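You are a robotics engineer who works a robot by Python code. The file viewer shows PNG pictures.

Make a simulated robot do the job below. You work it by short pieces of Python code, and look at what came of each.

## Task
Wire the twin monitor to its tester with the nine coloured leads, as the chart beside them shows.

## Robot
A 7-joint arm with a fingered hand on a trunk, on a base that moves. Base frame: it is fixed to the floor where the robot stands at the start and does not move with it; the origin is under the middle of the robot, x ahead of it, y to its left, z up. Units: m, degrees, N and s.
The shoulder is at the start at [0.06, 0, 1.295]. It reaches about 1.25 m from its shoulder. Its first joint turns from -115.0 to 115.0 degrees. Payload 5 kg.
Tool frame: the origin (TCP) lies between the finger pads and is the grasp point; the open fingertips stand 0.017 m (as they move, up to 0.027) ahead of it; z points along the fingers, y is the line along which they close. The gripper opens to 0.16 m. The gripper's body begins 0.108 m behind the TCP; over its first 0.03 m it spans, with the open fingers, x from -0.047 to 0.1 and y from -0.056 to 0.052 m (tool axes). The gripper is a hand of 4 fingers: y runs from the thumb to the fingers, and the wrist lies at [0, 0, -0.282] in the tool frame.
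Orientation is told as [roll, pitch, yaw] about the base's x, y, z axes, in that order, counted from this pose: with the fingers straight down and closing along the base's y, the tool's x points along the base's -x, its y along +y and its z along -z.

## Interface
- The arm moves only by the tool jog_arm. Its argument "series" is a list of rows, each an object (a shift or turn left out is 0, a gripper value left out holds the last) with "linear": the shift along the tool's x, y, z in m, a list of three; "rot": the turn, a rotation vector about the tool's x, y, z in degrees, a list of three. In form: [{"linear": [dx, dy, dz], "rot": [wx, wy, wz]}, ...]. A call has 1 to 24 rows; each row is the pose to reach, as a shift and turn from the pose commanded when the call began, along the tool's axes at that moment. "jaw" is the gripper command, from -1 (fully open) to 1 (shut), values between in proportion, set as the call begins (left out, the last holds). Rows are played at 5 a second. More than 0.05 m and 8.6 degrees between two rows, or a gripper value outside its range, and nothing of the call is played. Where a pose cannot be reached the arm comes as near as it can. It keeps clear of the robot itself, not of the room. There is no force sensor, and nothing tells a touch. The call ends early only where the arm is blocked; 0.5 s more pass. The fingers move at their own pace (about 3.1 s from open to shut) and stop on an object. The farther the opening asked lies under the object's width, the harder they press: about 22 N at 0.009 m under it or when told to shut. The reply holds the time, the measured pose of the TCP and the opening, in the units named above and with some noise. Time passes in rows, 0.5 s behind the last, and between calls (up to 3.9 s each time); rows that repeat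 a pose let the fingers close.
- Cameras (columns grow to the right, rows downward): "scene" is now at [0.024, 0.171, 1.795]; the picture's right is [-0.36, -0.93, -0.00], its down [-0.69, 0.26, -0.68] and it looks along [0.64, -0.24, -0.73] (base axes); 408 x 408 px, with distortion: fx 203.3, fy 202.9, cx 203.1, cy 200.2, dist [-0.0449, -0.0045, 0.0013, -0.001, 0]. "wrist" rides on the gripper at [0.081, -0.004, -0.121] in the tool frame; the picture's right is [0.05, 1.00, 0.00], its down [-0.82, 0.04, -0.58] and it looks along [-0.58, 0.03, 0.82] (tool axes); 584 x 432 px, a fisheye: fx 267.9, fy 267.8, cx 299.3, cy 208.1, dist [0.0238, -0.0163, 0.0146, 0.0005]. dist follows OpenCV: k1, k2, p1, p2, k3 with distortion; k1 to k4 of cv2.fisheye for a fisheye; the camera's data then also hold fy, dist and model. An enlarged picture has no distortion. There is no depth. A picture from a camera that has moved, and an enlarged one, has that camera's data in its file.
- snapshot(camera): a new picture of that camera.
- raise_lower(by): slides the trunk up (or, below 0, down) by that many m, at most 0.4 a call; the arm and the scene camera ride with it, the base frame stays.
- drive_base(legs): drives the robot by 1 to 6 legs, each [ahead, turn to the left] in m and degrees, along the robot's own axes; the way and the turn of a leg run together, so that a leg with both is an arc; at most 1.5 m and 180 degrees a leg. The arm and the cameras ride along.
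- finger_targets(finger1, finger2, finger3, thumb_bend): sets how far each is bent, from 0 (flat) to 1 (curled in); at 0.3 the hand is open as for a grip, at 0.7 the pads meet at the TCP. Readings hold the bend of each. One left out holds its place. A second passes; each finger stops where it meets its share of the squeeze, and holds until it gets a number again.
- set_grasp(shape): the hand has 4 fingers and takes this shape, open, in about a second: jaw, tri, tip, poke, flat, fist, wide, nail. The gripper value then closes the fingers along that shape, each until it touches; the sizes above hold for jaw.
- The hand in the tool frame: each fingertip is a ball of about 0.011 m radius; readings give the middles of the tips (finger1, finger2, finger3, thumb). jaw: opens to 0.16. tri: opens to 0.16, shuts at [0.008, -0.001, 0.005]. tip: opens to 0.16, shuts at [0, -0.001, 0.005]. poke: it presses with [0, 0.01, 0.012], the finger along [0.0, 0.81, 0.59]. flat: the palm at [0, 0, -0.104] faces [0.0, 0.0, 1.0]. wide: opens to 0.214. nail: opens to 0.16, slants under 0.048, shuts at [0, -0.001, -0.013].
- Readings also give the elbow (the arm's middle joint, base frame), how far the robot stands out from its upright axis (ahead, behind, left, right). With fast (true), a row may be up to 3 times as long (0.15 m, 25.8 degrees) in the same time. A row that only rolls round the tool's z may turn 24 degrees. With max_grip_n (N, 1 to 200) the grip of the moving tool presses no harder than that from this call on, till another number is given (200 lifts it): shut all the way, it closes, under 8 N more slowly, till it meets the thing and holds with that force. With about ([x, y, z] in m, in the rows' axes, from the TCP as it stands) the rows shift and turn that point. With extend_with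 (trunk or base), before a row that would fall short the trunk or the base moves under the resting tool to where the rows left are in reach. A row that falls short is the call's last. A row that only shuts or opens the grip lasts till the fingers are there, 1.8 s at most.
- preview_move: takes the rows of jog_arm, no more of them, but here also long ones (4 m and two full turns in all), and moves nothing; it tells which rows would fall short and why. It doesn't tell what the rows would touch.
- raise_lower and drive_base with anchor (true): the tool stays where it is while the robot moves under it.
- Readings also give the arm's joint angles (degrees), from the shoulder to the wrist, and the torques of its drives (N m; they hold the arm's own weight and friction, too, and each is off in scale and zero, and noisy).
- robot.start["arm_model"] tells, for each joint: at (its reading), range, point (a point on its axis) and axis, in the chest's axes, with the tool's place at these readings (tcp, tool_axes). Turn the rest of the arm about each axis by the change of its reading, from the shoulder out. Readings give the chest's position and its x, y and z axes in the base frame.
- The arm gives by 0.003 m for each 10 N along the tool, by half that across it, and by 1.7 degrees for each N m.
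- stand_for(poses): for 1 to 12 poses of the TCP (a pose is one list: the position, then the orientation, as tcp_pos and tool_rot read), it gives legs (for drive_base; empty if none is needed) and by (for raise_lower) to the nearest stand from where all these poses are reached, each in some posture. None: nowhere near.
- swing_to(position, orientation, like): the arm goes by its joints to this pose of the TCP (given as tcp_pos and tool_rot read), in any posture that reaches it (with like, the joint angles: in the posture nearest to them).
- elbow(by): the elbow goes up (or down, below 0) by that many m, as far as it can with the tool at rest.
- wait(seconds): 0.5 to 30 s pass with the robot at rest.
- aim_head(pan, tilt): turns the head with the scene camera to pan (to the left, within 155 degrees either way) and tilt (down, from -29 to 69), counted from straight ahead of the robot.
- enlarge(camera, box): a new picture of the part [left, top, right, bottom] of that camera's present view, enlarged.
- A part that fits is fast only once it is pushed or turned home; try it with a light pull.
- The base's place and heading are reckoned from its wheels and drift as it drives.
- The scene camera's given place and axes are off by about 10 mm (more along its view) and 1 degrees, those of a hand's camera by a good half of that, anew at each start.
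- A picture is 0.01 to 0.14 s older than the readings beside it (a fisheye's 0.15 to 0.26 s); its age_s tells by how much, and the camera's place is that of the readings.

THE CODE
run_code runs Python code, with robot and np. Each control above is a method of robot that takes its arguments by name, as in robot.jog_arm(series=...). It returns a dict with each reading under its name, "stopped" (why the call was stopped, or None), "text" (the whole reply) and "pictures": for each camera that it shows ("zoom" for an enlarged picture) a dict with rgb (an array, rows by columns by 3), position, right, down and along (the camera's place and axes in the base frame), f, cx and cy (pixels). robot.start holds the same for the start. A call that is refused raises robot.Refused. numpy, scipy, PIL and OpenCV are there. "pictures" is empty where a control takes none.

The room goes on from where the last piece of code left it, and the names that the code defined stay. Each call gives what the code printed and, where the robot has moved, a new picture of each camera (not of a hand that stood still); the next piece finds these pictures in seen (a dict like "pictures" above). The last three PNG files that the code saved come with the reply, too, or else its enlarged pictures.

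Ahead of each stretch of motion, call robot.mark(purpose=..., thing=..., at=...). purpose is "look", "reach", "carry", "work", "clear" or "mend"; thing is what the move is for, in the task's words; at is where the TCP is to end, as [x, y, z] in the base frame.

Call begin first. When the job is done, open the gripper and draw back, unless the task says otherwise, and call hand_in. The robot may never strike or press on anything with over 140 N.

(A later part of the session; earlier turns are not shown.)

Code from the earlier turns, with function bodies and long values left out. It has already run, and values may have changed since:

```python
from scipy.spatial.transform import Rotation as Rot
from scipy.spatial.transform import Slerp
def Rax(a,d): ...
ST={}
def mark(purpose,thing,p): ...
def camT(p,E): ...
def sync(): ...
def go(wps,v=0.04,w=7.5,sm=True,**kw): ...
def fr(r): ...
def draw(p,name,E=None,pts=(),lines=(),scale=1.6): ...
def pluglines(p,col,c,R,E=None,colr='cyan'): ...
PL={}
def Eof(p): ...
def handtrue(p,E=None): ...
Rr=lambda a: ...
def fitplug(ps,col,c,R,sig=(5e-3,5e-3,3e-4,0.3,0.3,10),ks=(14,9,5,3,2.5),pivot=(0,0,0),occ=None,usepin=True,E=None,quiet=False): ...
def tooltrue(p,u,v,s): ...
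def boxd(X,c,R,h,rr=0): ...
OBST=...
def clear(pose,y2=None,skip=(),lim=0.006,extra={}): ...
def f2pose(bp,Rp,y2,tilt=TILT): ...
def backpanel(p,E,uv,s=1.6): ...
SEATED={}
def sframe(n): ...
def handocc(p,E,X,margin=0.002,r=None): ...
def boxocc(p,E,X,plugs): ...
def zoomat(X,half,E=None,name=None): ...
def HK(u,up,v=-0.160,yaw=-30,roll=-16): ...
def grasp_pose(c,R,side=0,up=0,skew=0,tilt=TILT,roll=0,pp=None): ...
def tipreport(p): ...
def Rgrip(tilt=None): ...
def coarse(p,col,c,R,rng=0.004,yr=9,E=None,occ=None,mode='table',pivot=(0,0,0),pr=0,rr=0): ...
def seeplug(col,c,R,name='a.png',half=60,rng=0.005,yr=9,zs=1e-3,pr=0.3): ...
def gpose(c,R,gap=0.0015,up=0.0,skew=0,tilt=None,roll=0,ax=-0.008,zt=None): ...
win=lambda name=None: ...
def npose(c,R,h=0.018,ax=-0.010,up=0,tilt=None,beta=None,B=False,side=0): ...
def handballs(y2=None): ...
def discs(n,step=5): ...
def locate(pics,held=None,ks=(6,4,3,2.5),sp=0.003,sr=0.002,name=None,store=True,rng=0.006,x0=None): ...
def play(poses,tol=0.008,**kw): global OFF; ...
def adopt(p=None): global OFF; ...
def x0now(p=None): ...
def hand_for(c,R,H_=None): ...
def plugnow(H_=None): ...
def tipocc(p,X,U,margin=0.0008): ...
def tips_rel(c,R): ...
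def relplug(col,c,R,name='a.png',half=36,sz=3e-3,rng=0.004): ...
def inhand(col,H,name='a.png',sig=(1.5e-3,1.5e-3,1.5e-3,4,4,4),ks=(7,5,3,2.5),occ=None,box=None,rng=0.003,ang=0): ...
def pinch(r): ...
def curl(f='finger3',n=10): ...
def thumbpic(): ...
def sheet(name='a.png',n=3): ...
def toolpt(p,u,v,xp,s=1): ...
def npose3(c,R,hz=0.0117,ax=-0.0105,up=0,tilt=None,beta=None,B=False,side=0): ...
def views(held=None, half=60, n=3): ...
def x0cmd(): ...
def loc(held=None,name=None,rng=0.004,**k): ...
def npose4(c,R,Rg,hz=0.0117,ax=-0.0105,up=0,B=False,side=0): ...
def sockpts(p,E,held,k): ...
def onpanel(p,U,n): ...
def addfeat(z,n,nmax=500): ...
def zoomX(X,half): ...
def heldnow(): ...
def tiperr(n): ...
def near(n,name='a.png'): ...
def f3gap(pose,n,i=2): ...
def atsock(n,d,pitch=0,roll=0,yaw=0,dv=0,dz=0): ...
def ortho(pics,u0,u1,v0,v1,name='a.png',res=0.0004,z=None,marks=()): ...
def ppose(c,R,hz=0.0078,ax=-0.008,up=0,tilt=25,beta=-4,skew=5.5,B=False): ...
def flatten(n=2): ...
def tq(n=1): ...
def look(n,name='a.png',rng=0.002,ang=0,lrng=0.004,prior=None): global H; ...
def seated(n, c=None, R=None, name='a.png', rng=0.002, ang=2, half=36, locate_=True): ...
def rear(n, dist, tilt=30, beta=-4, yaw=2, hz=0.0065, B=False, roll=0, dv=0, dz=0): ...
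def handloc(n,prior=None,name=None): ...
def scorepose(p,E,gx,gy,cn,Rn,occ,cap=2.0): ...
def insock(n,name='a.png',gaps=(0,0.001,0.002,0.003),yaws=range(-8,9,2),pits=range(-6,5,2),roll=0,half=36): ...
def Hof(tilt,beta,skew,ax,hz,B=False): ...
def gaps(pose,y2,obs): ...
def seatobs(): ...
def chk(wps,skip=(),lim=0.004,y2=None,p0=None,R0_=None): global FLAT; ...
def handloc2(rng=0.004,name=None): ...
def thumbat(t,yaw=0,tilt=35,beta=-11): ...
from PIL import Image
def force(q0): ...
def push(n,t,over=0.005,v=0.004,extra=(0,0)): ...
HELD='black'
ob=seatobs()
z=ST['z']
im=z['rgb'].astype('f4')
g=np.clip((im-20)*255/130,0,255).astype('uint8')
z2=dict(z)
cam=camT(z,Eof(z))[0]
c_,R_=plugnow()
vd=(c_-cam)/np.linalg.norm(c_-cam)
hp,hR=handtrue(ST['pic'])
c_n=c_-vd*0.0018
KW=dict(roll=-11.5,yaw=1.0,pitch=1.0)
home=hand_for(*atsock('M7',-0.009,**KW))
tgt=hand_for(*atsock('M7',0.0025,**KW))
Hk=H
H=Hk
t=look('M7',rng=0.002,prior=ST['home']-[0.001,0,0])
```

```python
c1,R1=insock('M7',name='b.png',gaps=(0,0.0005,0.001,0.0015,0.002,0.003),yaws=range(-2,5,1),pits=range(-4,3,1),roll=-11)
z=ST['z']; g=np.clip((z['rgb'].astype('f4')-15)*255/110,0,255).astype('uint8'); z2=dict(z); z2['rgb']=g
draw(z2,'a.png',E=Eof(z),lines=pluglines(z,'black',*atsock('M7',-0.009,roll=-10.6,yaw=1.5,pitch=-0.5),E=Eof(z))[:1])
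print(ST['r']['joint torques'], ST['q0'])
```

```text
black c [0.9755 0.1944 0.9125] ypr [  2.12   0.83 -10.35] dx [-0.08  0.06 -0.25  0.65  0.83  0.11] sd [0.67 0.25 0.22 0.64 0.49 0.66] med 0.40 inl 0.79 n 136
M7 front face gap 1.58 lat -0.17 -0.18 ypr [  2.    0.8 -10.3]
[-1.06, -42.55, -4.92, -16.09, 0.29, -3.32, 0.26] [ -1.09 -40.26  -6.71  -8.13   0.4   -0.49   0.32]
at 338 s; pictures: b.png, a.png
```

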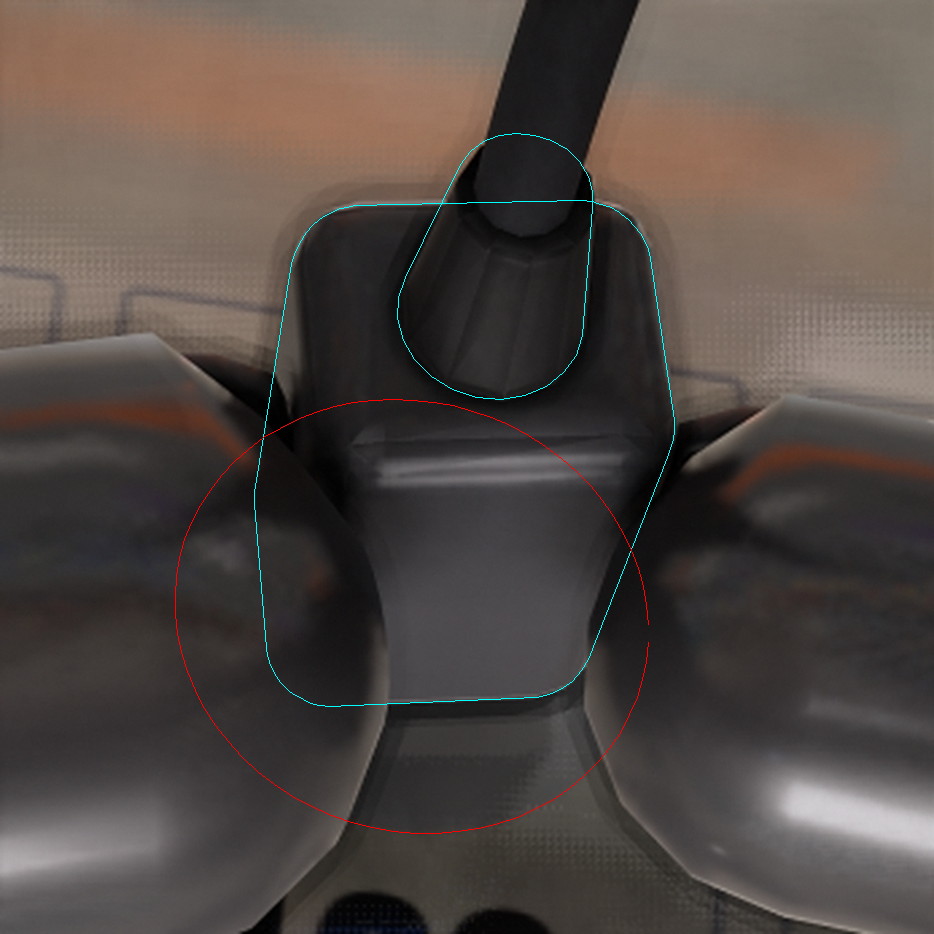

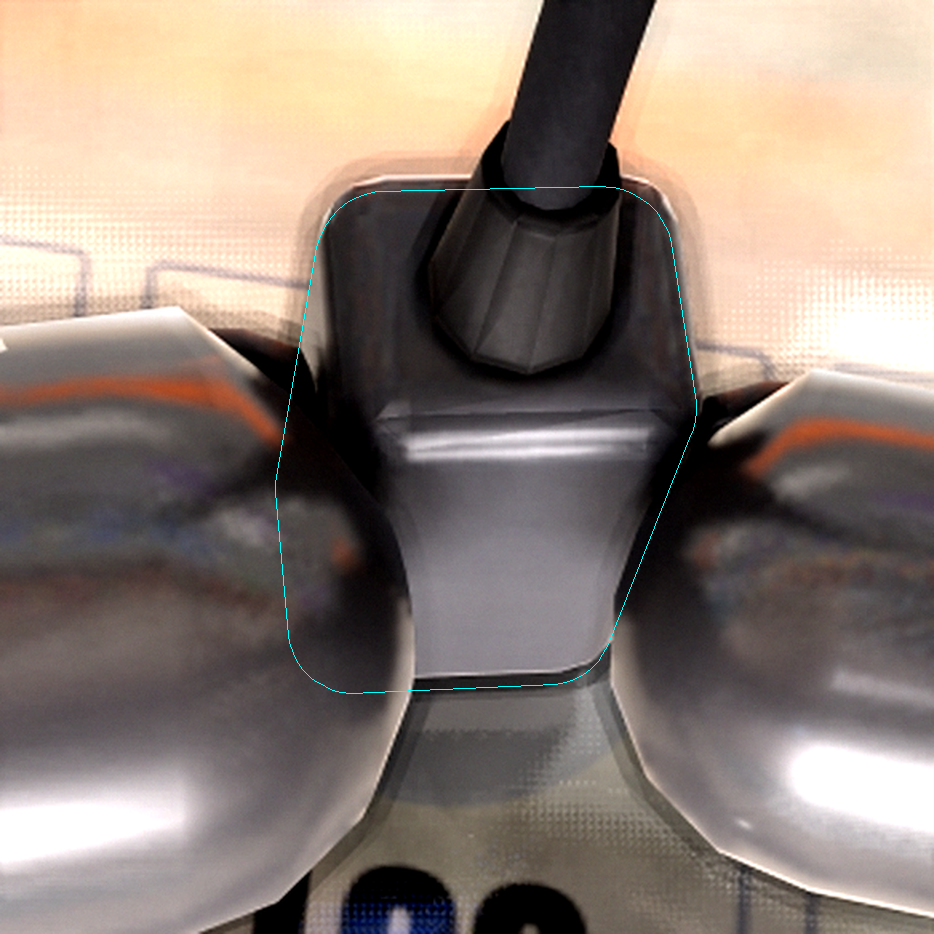

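```python
hp0=handtrue(ST['pic'])[0]
pp=ST['cp']+[0.002,0.0003,-0.0015]
go([(pp,ST['cR']),(pp,ST['cR'])],sm=False,tol=0.014); force(ST['q0']); fr(ST['r'])
handloc('M7',prior=hp0); print('hand moved',((handtrue(ST['pic'])[0]-hp0)*1000).round(2))
c1,R1=insock('M7',name='b.png',gaps=(0,0.0005,0.001,0.0015,0.002,0.003),yaws=range(-2,5,1),pits=range(-4,3,1),roll=-11); tips_rel(c1,R1)
```

```text
t 338.1 pos [0.9744 0.1966 0.9156] err mm [-4.4 -1.5  2.9] deg [-0.01  0.13  0.68] stopped None
dtorque [ 1.67 -2.06 -0.04 -8.96 -0.06 -3.14  0.07] F ~ 13.6 / 12.1 N
t 338.1 [0.01, 0.73, 0.03, 0.58] [[30.3, 125.3, -16.4], [-0.2, 12.4, -11.2], [-29.4, 122.0, -11.8], [0.1, -18.5, -13.4]] 0.1322
locate dpos [-2.71  1.38  0.26] drot [ 0.07 -0.1  -0.19] med 0.45 inl 0.90 n 846 ['M3', 'M4', 'M5', 'M7', 'txt']
true-cmd [-6.12 -1.33  2.66]
tips in plug: f2 [-10.8  14.2  12.1] th [ -9.1 -16.5  15.8] mid [-9.9 -1.1 14. ] f1 [-51.2 122.9  -4.4]
hand moved [ 2.3  -0.01 -0.31]
black c [0.9776 0.1944 0.9124] ypr [  2.45   0.41 -10.42] dx [ 0.53  0.1  -0.2   0.58  0.35  0.35] sd [0.67 0.23 0.22 0.67 0.5  0.67] med 0.40 inl 0.85 n 132
M7 front face gap -0.54 lat -0.10 -0.19 ypr [  2.3   0.4 -10.4]
tips in plug: f2 [-10.9  12.9  14.7] th [-10.3 -18.   12.7] mid [-10.6  -2.6  13.7] f1 [-46.7 124.3  18.2]
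at 338 s; pictures: scene, wrist, b.png
```

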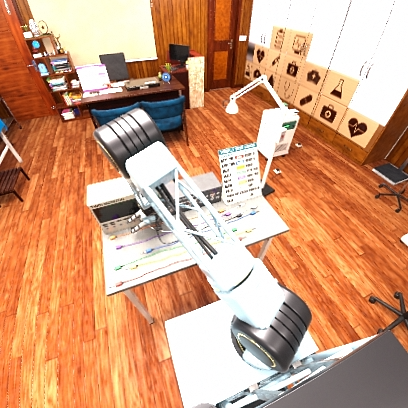

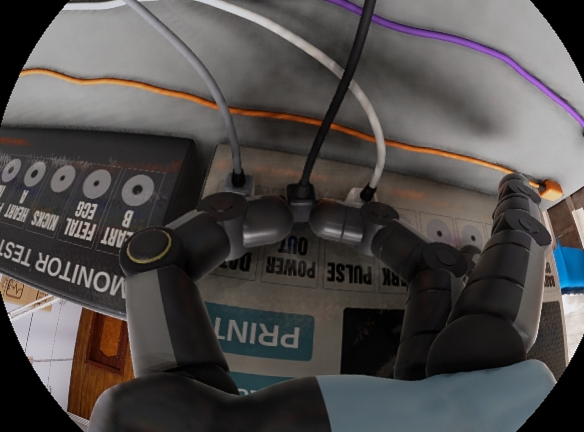

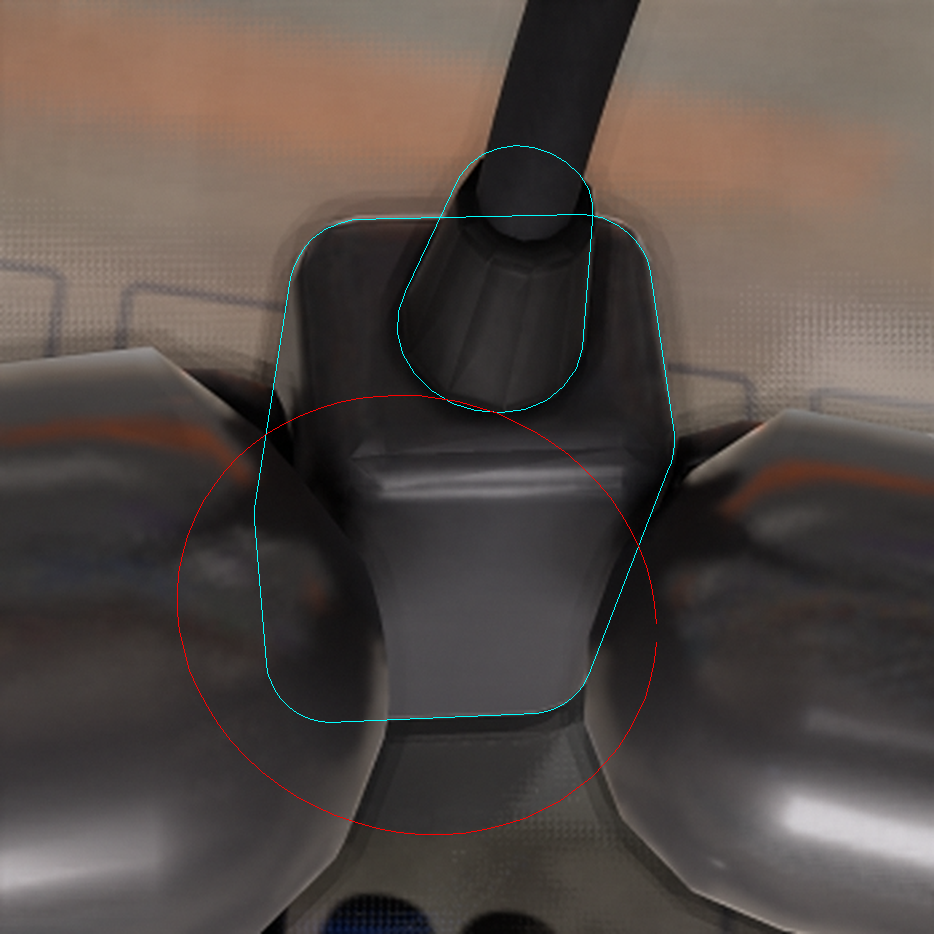

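```python
hp0=handtrue(ST['pic'])[0]
pp=ST['cp']+[0.0012,0,0]
go([(pp,ST['cR']),(pp,ST['cR'])],sm=False,tol=0.014); force(ST['q0'])
handloc('M7',prior=hp0); print('hand moved',((handtrue(ST['pic'])[0]-hp0)*1000).round(2))
c1,R1=insock('M7',name=None,gaps=(0,0.0005,0.001),yaws=range(0,5,1),pits=range(-2,3,1),roll=-11)
hp0=handtrue(ST['pic'])[0]
mark('work','black lead, light pull at the monitor',hp0-[0.002,0,0])
pp=np.array([hp0[0]-0.0022,ST['cp'][1]-0.0005,hp0[2]-0.0005])
go([(pp,ST['cR'],0.005),(pp,ST['cR'])],sm=False,tol=0.014); force(ST['q0'])
handloc('M7',prior=hp0); print('hand moved',((handtrue(ST['pic'])[0]-hp0)*1000).round(2))
c1,R1=insock('M7',name='b.png',gaps=(0,0.0005,0.001),yaws=range(0,5,1),pits=range(-2,3,1),roll=-11); tips_rel(c1,R1)
```

```text
t 338.6 pos [0.9745 0.1968 0.9155] err mm [-5.5 -1.4  2.8] deg [0.01 0.1  0.68] stopped None
dtorque [ 0.28 -2.52  1.1  -9.4  -0.09 -3.79 -0.04] F ~ 14.2 / 14.6 N
locate dpos [-2.89  1.25  0.14] drot [ 0.09 -0.11 -0.2 ] med 0.49 inl 0.90 n 847 ['M3', 'M4', 'M5', 'M7', 'txt']
true-cmd [-7.37 -1.34  2.44]
tips in plug: f2 [-10.9  14.2  11.9] th [ -9.1 -16.5  15.6] mid [-10.   -1.2  13.7] f1 [-51.2 122.9  -4.5]
hand moved [-0.05 -0.01 -0.22]
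black c [0.9775 0.1944 0.9123] ypr [  2.68   0.05 -10.46] dx [ 0.36  0.2  -0.12  0.54 -0.04  0.51] sd [0.65 0.22 0.21 0.62 0.49 0.63] med 0.37 inl 0.82 n 133
M7 front face gap -0.36 lat -0.01 -0.15 ypr [  2.5   0.1 -10.5]
t 339.4 pos [0.9731 0.1974 0.9167] err mm [ 2.7 -0.3  2.1] deg [ 0.05 -0.19  0.44] stopped None
dtorque [-0.14  1.48  1.8   0.81  0.19  0.97  0.16] F ~ -1.2 / -3.7 N
locate dpos [-1.58  0.5  -0.77] drot [ 0.06 -0.05 -0.05] med 0.45 inl 0.91 n 853 ['M3', 'M4', 'M5', 'M7', 'txt']
true-cmd [ 1.98 -0.62  0.69]
tips in plug: f2 [-11.1  14.4  12.1] th [ -9.1 -16.7  15. ] mid [-10.1  -1.1  13.6] f1 [-51.2 123.2  -4.5]
hand moved [-0.22  0.22  0.19]
black c [0.9772 0.1944 0.9124] ypr [  2.73   0.16 -10.62] dx [ 0.58  0.21 -0.07  0.38  0.05  0.58] sd [0.67 0.24 0.21 0.62 0.5  0.65] med 0.44 inl 0.87 n 134
M7 front face gap -0.08 lat -0.00 -0.10 ypr [  2.6   0.2 -10.6]
tips in plug: f2 [-10.6  13.   14.8] th [ -9.9 -18.1  11.9] mid [-10.2  -2.6  13.3] f1 [-45.7 124.7  18.7]
at 339 s; pictures: scene, wrist, b.png
```

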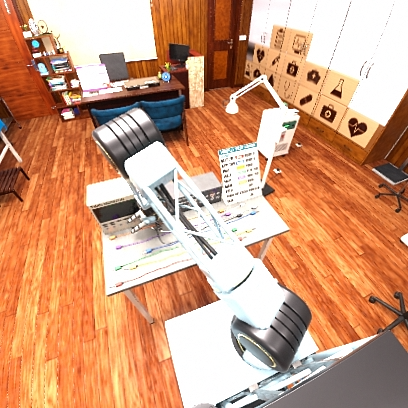

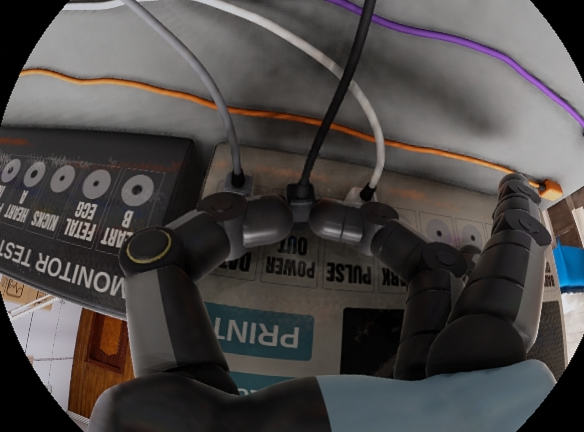

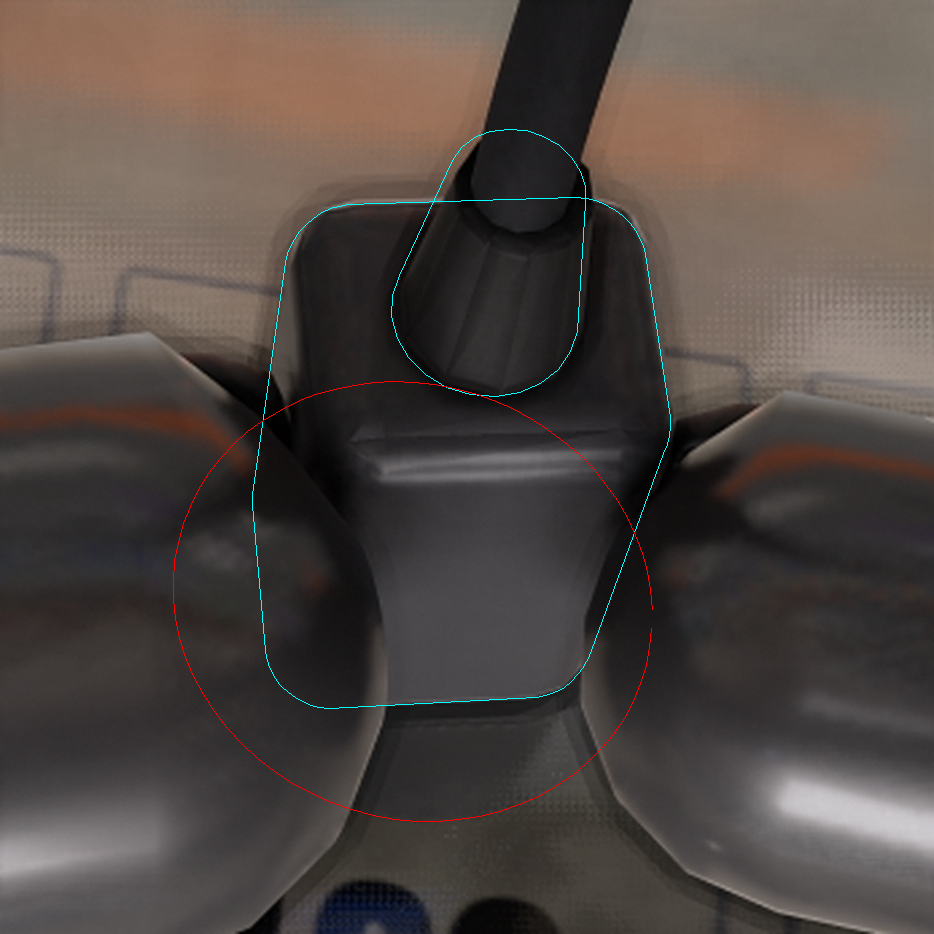

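```python
SEATED['M7']=(c1,R1)
hp,hR=handtrue(ST['pic'])
pn=ST['cp']+[0.0017,0,0.001]
mark('clear','black lead, monitor end',pn+[-0.012,0,0.02])
go([(pn,ST['cR'])]*2,sm=False,jaw=0.80); fr(ST['r'])
handloc('M7')
c1,R1=insock('M7',gaps=(0,0.0005,0.001),yaws=range(0,5,1),pits=range(-2,3,1),roll=-11)
cpu,Rpu=PL['purpleL']
GK=dict(hz=0.0085,ax=-0.0105,tilt=37,beta=-7.5,skew=0)
gb=ppose(cpu,Rpu,up=0.03,**GK)
W=[(pn+[-0.010,0,0.018],ST['cR'],0.012),(np.array([0.915,0.27,0.965]),Slerp([0,1],Rot.from_matrix([ST['cR'],gb[1]]))(0.25).as_matrix()),(gb[0]+[-0.005,-0.02,0.02],Slerp([0,1],Rot.from_matrix([ST['cR'],gb[1]]))(0.9).as_matrix()),gb]
chk(W,lim=0.006,y2=0.017)
FLAT=True; print(clear(ppose(cpu,Rpu,**GK),0.023,skip=('purpleL',),lim=0.012,extra=seatobs()))
for roll in (-3,2,5):
    print(roll,gaps(hand_for(*atsock('M4',-0.014,roll=roll),H_=Hof(35,-7.5,0,-0.0105,0.010)),0.023,{k:v for k,v in seatobs().items() if k[:2]=='M6'}|{k:OBST[k] for k in ('monitor','table')}))
FLAT=None
```

```text
t 340.3 pos [0.9725 0.1987 0.9164] err mm [0.5 1.  0.7] deg [0.12 0.02 0.22] stopped None
t 340.3 [0.01, 0.73, 0.02, 0.57] [[30.3, 125.3, -16.4], [-0.1, 14.1, -10.5], [-29.8, 125.1, -15.5], [-0.6, -21.1, -12.0]] 0.0089
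locate dpos [-1.72 -0.1  -0.32] drot [-0.02 -0.07 -0.06] med 0.47 inl 0.88 n 869 ['M3', 'M4', 'M5', 'M7', 'txt']
true-cmd [-0.39 -0.07 -0.18]
tips in plug: f2 [-11.6  16.7  11.5] th [ -8.6 -18.2  15.1] mid [-10.1  -0.8  13.3] f1 [-51.4 123.9  -4.2]
black c [0.9773 0.1947 0.912 ] ypr [  1.71  -0.85 -10.96] dx [ 0.68  0.16 -0.17  0.05  0.05  0.56] sd [0.58 0.13 0.19 0.54 0.47 0.34] med 0.52 inl 0.86 n 167
M7 front face gap -0.18 lat 0.01 -0.26 ypr [  1.5  -0.8 -11. ]
near: {'monitor-f3.0': (5.7, 0)} of 45
['table-f1.0 0.6', 'M6tail-cam 8.2']
-3 M6 th.1  10.0 | M6tail th.1  15.2 | monitor f3.0   0.7 | table f1.0  41.8
2 M6 th.1   6.0 | M6tail th.1  10.7 | monitor f3.0   0.7 | table th.0  46.6
5 M6 th.1   3.7 | M6tail th.1   7.9 | monitor f3.0   0.7 | table th.0  45.3
at 340 s; pictures: scene, wrist, a.png
```

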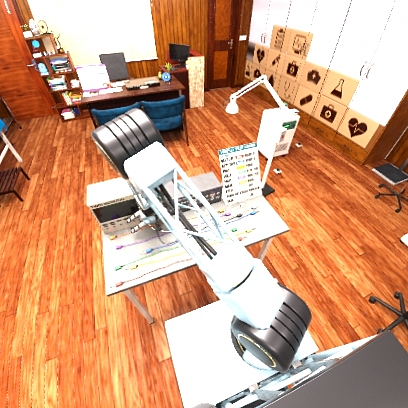

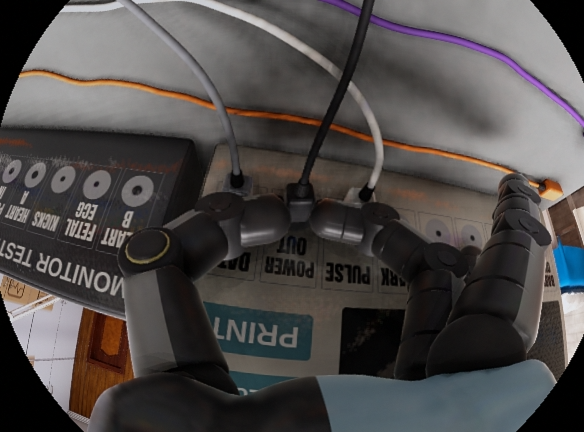

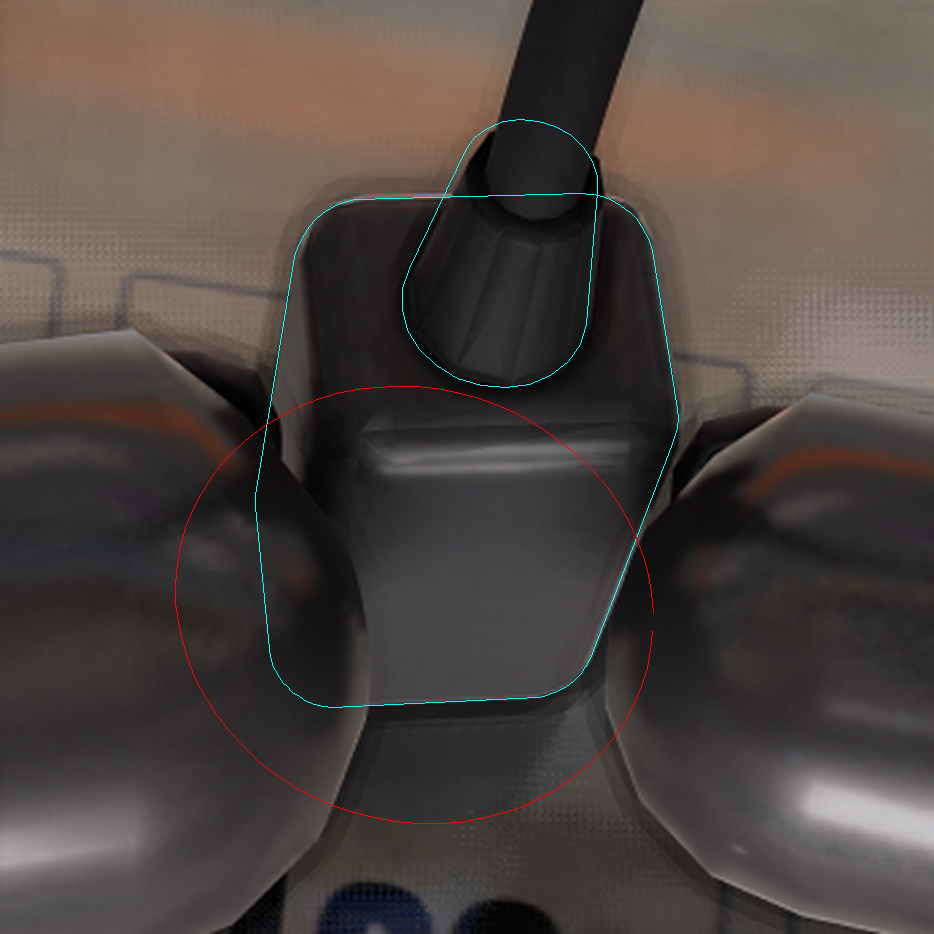

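```python
SEATED['M7']=(c1,R1); adopt()
GK=dict(hz=0.0085,ax=-0.0105,tilt=37,beta=-8.5,skew=0)
gb=ppose(cpu,Rpu,up=0.03,**GK)
go([(ST['cp']+[-0.008,0,0.016],ST['cR'],0.009)],sm=False)
mark('reach','purple lead, monitor end',gb[0]-[0,0,0.03])
go(W[1:3]+[gb,gb],v=0.04,jaw=0.675)
handloc2()
cpu,Rpu=seeplug('purple',cpu,Rpu)
Image.fromarray(ST['pic']['rgb']).resize((1168,864),Image.LANCZOS).save('w.png')
```

```text
t 341.2 pos [0.9637 0.1957 0.931 ] err mm [ 0.  -1.9 -0.4] deg [-0.   -0.05 -0.05] stopped None
t 344.9 pos [0.8867 0.4033 0.8969] err mm [-0.2 -1.7  0.4] deg [-0.07 -0.01 -0.06] stopped None
locate dpos [ 0.98  0.47 -0.98] drot [ 0.05 -0.01  0.05] med 0.88 inl 0.66 n 316 ['M1', 'M2', 'M3', 'M4']
true-cmd [ 2.25 -0.92 -0.27]
purple c [0.8831 0.4111 0.8675] ypr [83.94 -0.05 -0.16] dx [-0.08  1.23 -0.3  -0.04  0.08  4.47] sd [0.42 0.17 0.22 0.28 0.26 0.28] med 0.26 inl 0.96 n 170
at 345 s; pictures: scene, wrist, a.png, w.png
```

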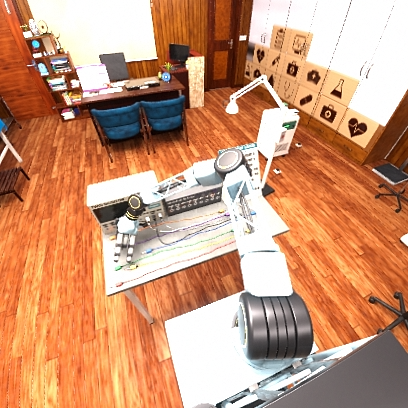

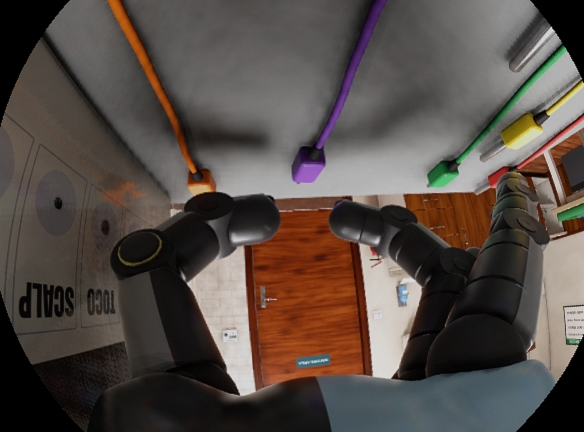

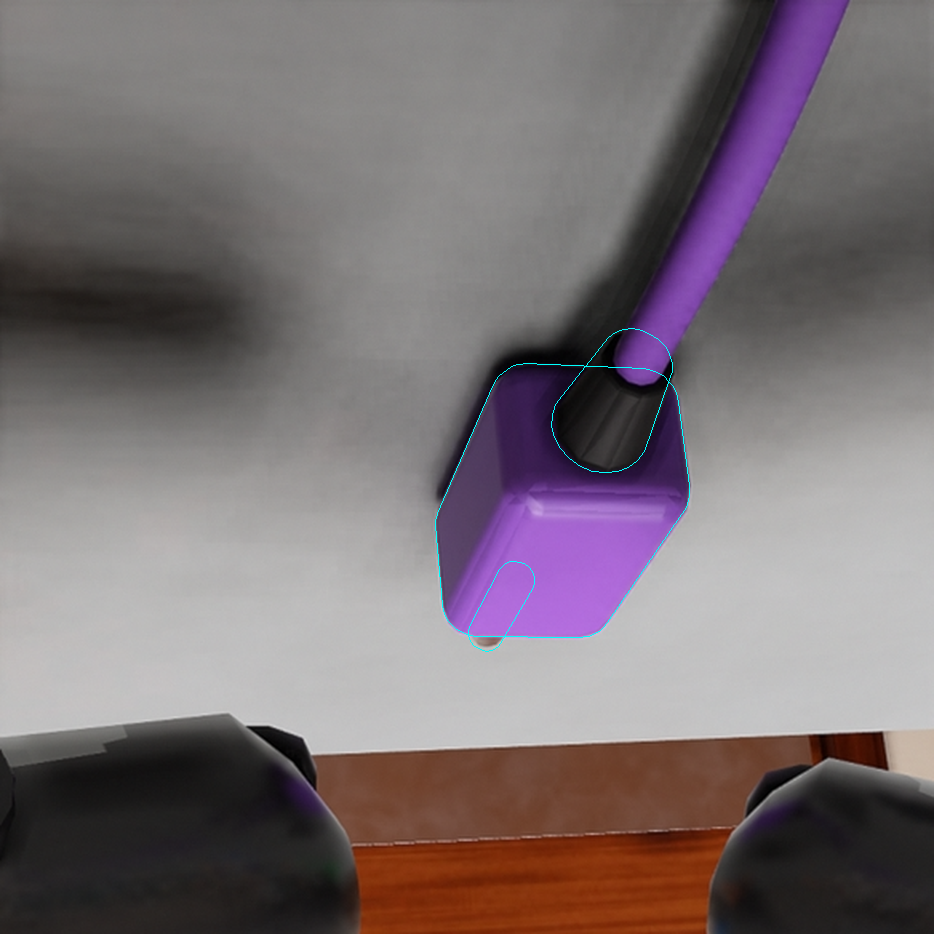

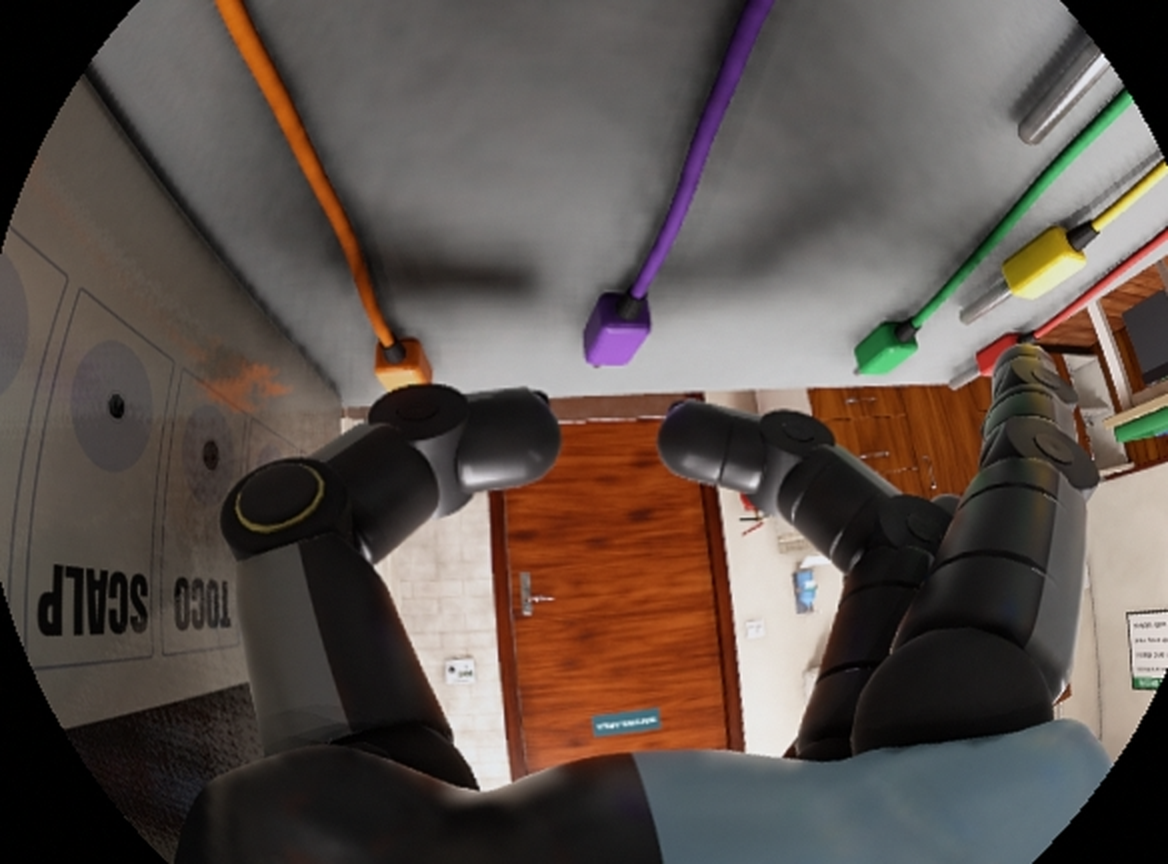

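```python
def wpic(name='w.png'): Image.fromarray(ST['pic']['rgb']).resize((1168,864),Image.LANCZOS).save(name)
def descend(col,key,c_,R_,GK,dz=0):
    global HELD,FLAT
    adopt(); g=ppose(c_,R_,**GK); HELD=col; g=(g[0]+[0,0,dz],g[1])
    go([(g[0]+[0,0,0.012],g[1],0.025),(g[0],g[1],0.012),g],sm=False)
    sync(); c2,R2=relplug(col,c_,R_); q=tips_rel(c2,R2); return c2,R2,(q[1]+q[3])/2
def preview_grip(key,c_,R_,GK,lim=0.008):
    global FLAT
    FLAT=True; print(clear(ppose(c_,R_,**GK),0.023,skip=(key,),lim=lim,extra=seatobs())); FLAT=None
preview_grip('purpleL',cpu,Rpu,GK)
c2,R2,m=descend('purple','purpleL',cpu,Rpu,GK)
```

```text
['table-th.0 0.8']
t 345.7 pos [0.8802 0.4073 0.8662] err mm [ 0.3 -0.9 -0.1] deg [-0.04  0.17 -0.2 ] stopped None
purple c [0.8826 0.4092 0.8688] ypr [83.88  0.5  -0.02] dx [-2.09 -0.4   0.42  0.14  0.55 -0.06] sd [0.23 0.04 0.08 0.24 0.17 0.12] med 0.22 inl 0.88 n 296
tips in plug: f2 [-12.1  24.6  10.3] th [ -9.2 -24.    6.1] mid [-10.6   0.3   8.2] f1 [-46.  124.9   6.9]
at 346 s; pictures: scene, wrist, a.png
```

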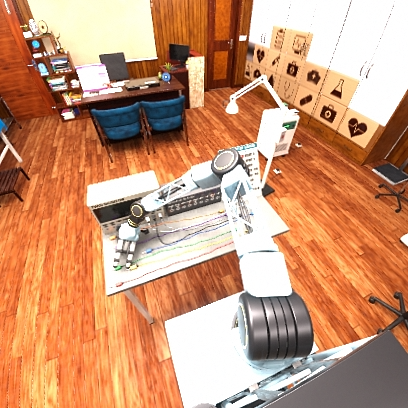

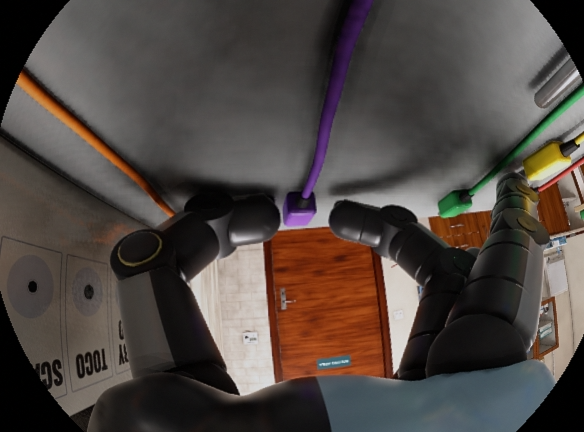

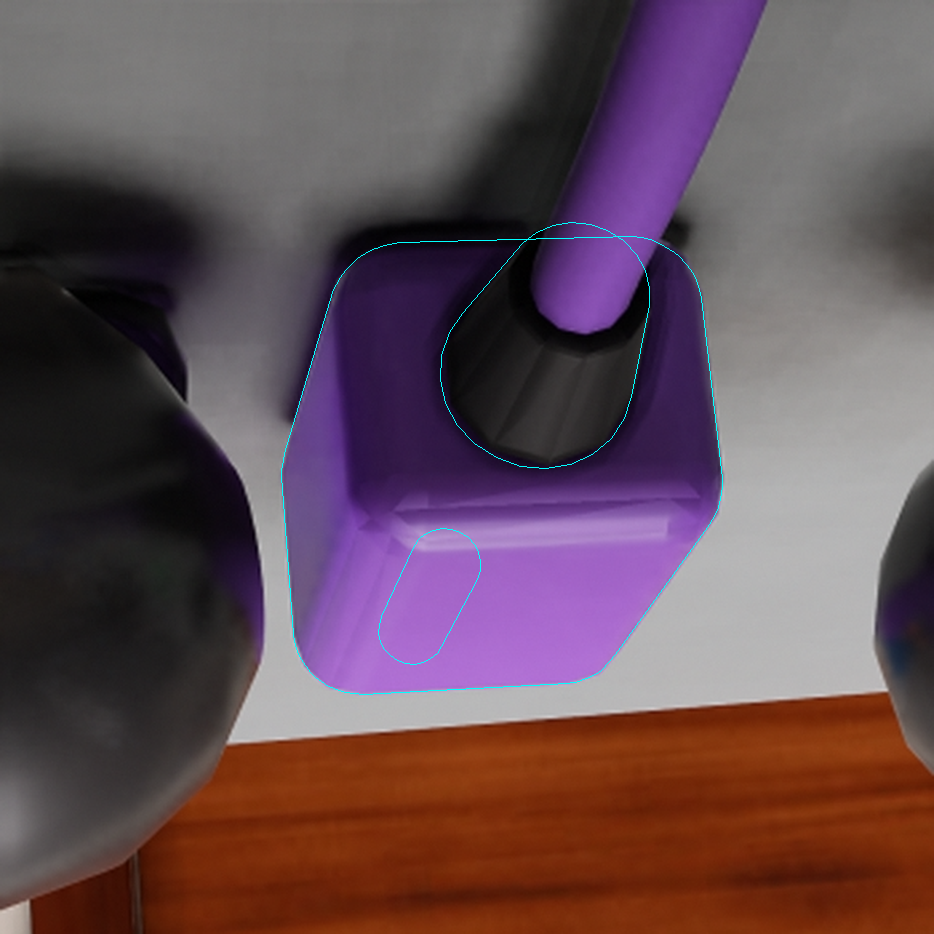

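```python
def grab(key,c2,R2,thing,at,nudge=(0,0,0),lift=(0,-0.003,0.028),N=6,n=5):
    global H
    hp,hR=handtrue(ST['pic']); d=R2@np.array(nudge,float)
    H=((c2-hp-d)@hR,hR.T@R2); g=(ST['cp']+d,ST['cR'])
    go([g]*n,sm=False,jaw=1,max_grip_n=N); fr(ST['r']); PL.pop(key,None)
    mark('carry',thing,at)
    go([(g[0]+[0,0,0.008],g[1],0.009),(g[0]+np.array(lift),g[1],0.012)],sm=False); fr(ST['r'])
    sync(); H=inhand(HELD,H,rng=0.002,ang=1)
    w=pinch(ST['r']); w=w[0,1]-w[1,1]; assert w>0.028,'lost?'
grab('purpleL',c2,R2,'purple lead, monitor end',atsock('M4',0.025)[0])
KW=dict(roll=2,yaw=1,pitch=1.5)
tgt=hand_for(*atsock('M4',0.02,**KW))
sl=Slerp([0,1],Rot.from_matrix([ST['cR'],tgt[1]]))
W=[(np.array([0.885,0.36,0.93]),sl(0.4).as_matrix()),(tgt[0]+[-0.015,0.005,0.015],sl(0.97).as_matrix()),(tgt[0],tgt[1],0.015)]
chk(W,skip=('table',),lim=0.01)
```

```text
t 348.0 pos [0.8787 0.4078 0.867 ] err mm [-1.2 -0.4  0.8] deg [-0.21  0.84 -0.08] stopped None
t 348.0 [0.12, 0.73, 0.23, 0.57] [[30.1, 113.2, -6.4], [-0.1, 14.4, -12.0], [-30.0, 99.1, 2.5], [-0.1, -18.6, -13.6]] 0.0102
t 349.1 pos [0.8803 0.4051 0.893 ] err mm [ 0.3 -0.1 -1.3] deg [-0.12  0.04 -0.07] stopped None
t 349.1 [0.27, 0.73, 0.27, 0.58] [[30.6, 94.7, 4.4], [-0.1, 14.4, -12.0], [-29.8, 95.9, 5.4], [-0.1, -18.6, -13.6]] 0.0096
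purple c [0.8815 0.4068 0.8925] ypr [85.26 -2.83  0.41] dx [ 0.42 -0.04 -1.41  6.5  -3.31 -1.92] sd [0.55 0.1  0.23 0.64 0.67 0.45] med 0.34 inl 0.72 n 146
tips in plug [[-9.7, 14.7, 13.0], [-8.6, -18.3, 10.6]] H [-1.07 -2.17  2.19] tilt 34.0 change mm [-0.34  1.12 -3.14] deg [ 0.59 -3.39  1.26]
near: {} of 31
at 349 s; pictures: scene, wrist, a.png
```

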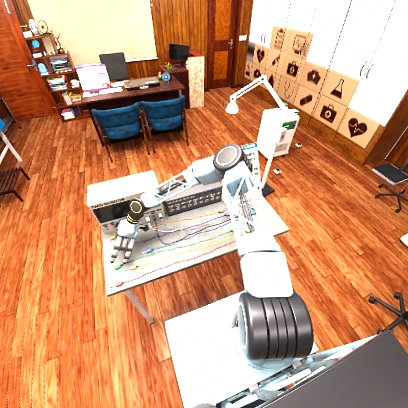

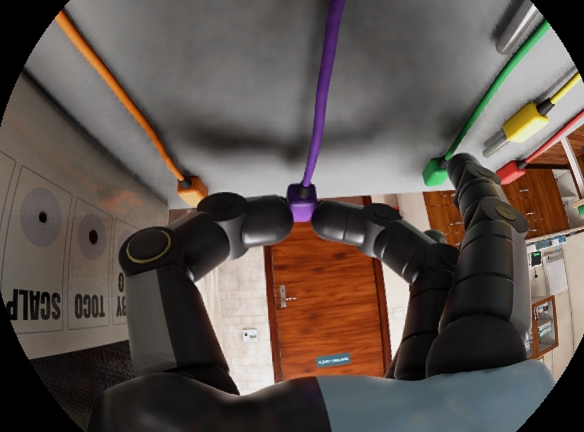

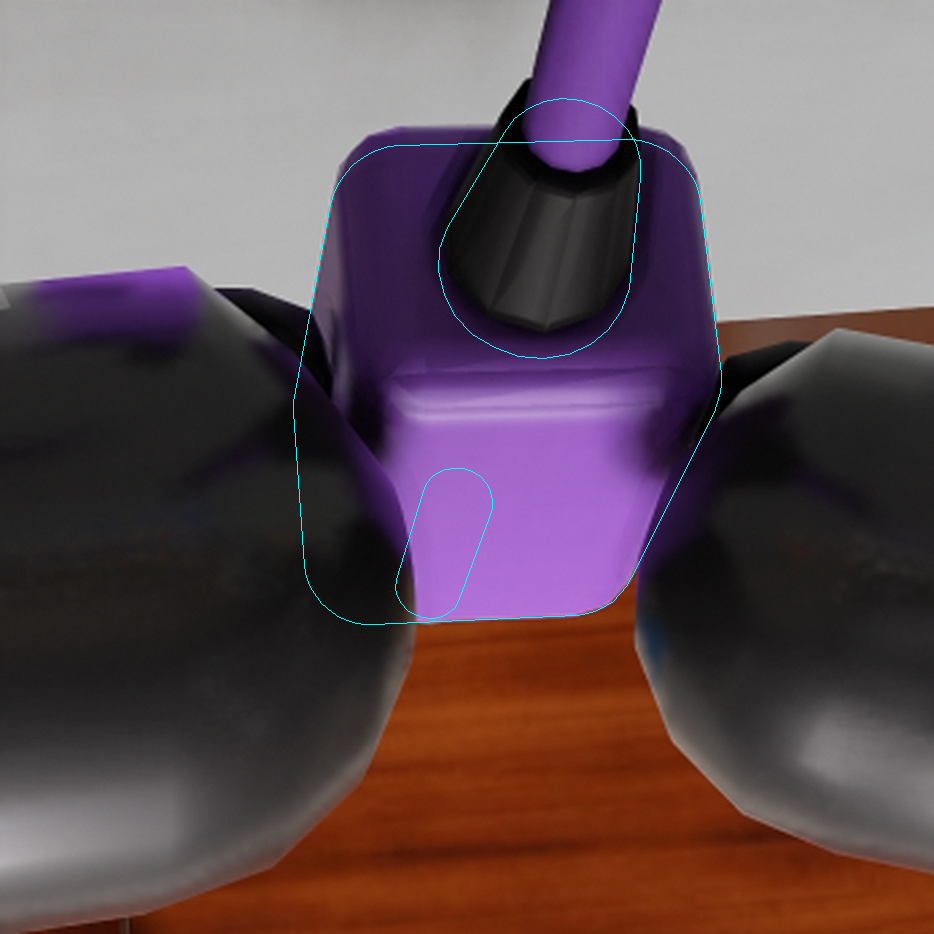

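```python
H=(H[0]+H[1]@np.array([0,0,-0.0004]),H[1]@Rax('y',-2))
H=inhand(HELD,H,rng=0,ks=(7,5,3,2.5))
FLAT=True
for yaw,pitch in ((0,0),(1,1.5),(2,2)):
    print(gaps(hand_for(*atsock('M4',-0.014,roll=2,yaw=yaw,pitch=pitch)),None,{k:v for k,v in seatobs().items() if k[:2]=='M6'}|{k:OBST[k] for k in ('monitor','table')}))
FLAT=None
```

```text
purple c [0.8813 0.4083 0.8915] ypr [84.58 -6.12  0.87] dx [ 1.46  0.25 -0.67  0.4  -1.3  -0.65] sd [0.41 0.07 0.19 0.5  0.34 0.35] med 0.21 inl 0.96 n 151
tips in plug [[-10.5, 14.4, 14.5], [-9.2, -18.5, 12.3]] H [-1.72 -2.13  3.88] tilt 30.6 change mm [ 1.46  0.25 -0.67] deg [ 0.4  -1.3  -0.65]
M6 th.1  11.9 | M6tail th.1  16.7 | monitor f3.0  -2.7 | table th.0  52.1
M6 th.1  12.0 | M6tail th.1  17.1 | monitor f3.0  -1.9 | table th.0  53.1
M6 th.1  11.6 | M6tail th.1  17.0 | monitor f3.0  -0.2 | table th.0  53.4
at 349 s; pictures: a.png
```

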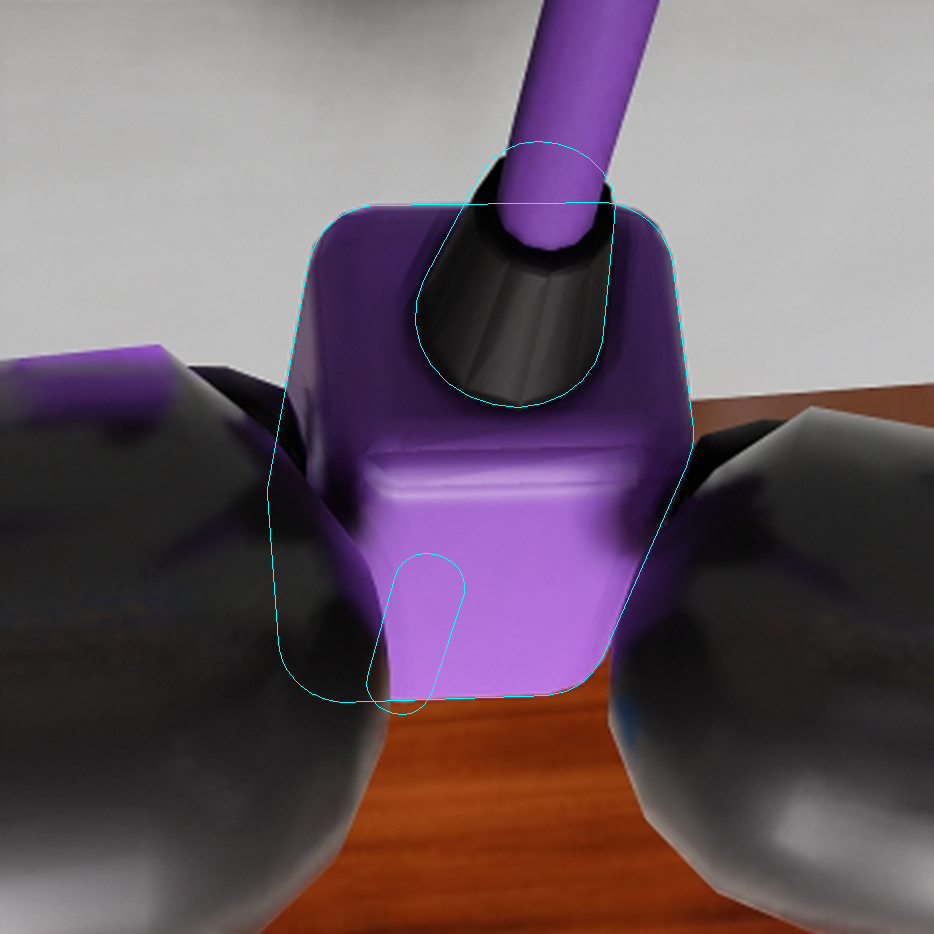

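```python
KW=dict(roll=2,yaw=1.3,pitch=-0.3)
tgt=hand_for(*atsock('M4',0.018,**KW))
sl=Slerp([0,1],Rot.from_matrix([ST['cR'],tgt[1]]))
W=[(np.array([0.885,0.36,0.93]),sl(0.4).as_matrix()),(tgt[0]+[-0.015,0.005,0.015],sl(0.97).as_matrix()),(tgt[0],tgt[1],0.015)]
go(W+[tgt],v=0.03,jaw=1,max_grip_n=200)
flatten()
t=look('M4'); wpic()
```

```text
t 352.7 pos [0.9404 0.3057 0.9151] err mm [-0.7  2.   0.1] deg [-0.09  0.01 -0.03] stopped None
t 354.6 [0.0, 0.73, 0.0, 0.58] [[30.4, 125.9, -17.1], [-0.5, 14.2, -10.9], [-29.5, 125.8, -16.1], [-0.1, -18.0, -14.2]] 0.1326
locate dpos [-0.75  0.7  -0.7 ] drot [ 0.07 -0.01 -0.  ] med 0.47 inl 0.92 n 238 ['M0', 'M1', 'M4', 'txt']
true-cmd [-2.28  2.12  0.47]
purple c [0.9434 0.3051 0.9115] ypr [ 0.79 -1.52  1.51] dx [ 1.37  0.07 -0.63 -0.48 -1.22 -0.62] sd [0.42 0.08 0.21 0.51 0.37 0.38] med 0.22 inl 0.97 n 150
tips in plug [[-10.4, 13.5, 15.4], [-10.0, -18.8, 14.2]] H [-1.87 -1.74  5.56] tilt 29.3 change mm [ 0.96  0.59 -1.31] deg [-0.48 -1.22 -0.62]
finger gap 34.7
tip rel. hole mm [-19.33   2.46  -0.21] ypr [ 0.62 -1.52  1.51]
at 355 s; pictures: scene, wrist, a.png, w.png
```

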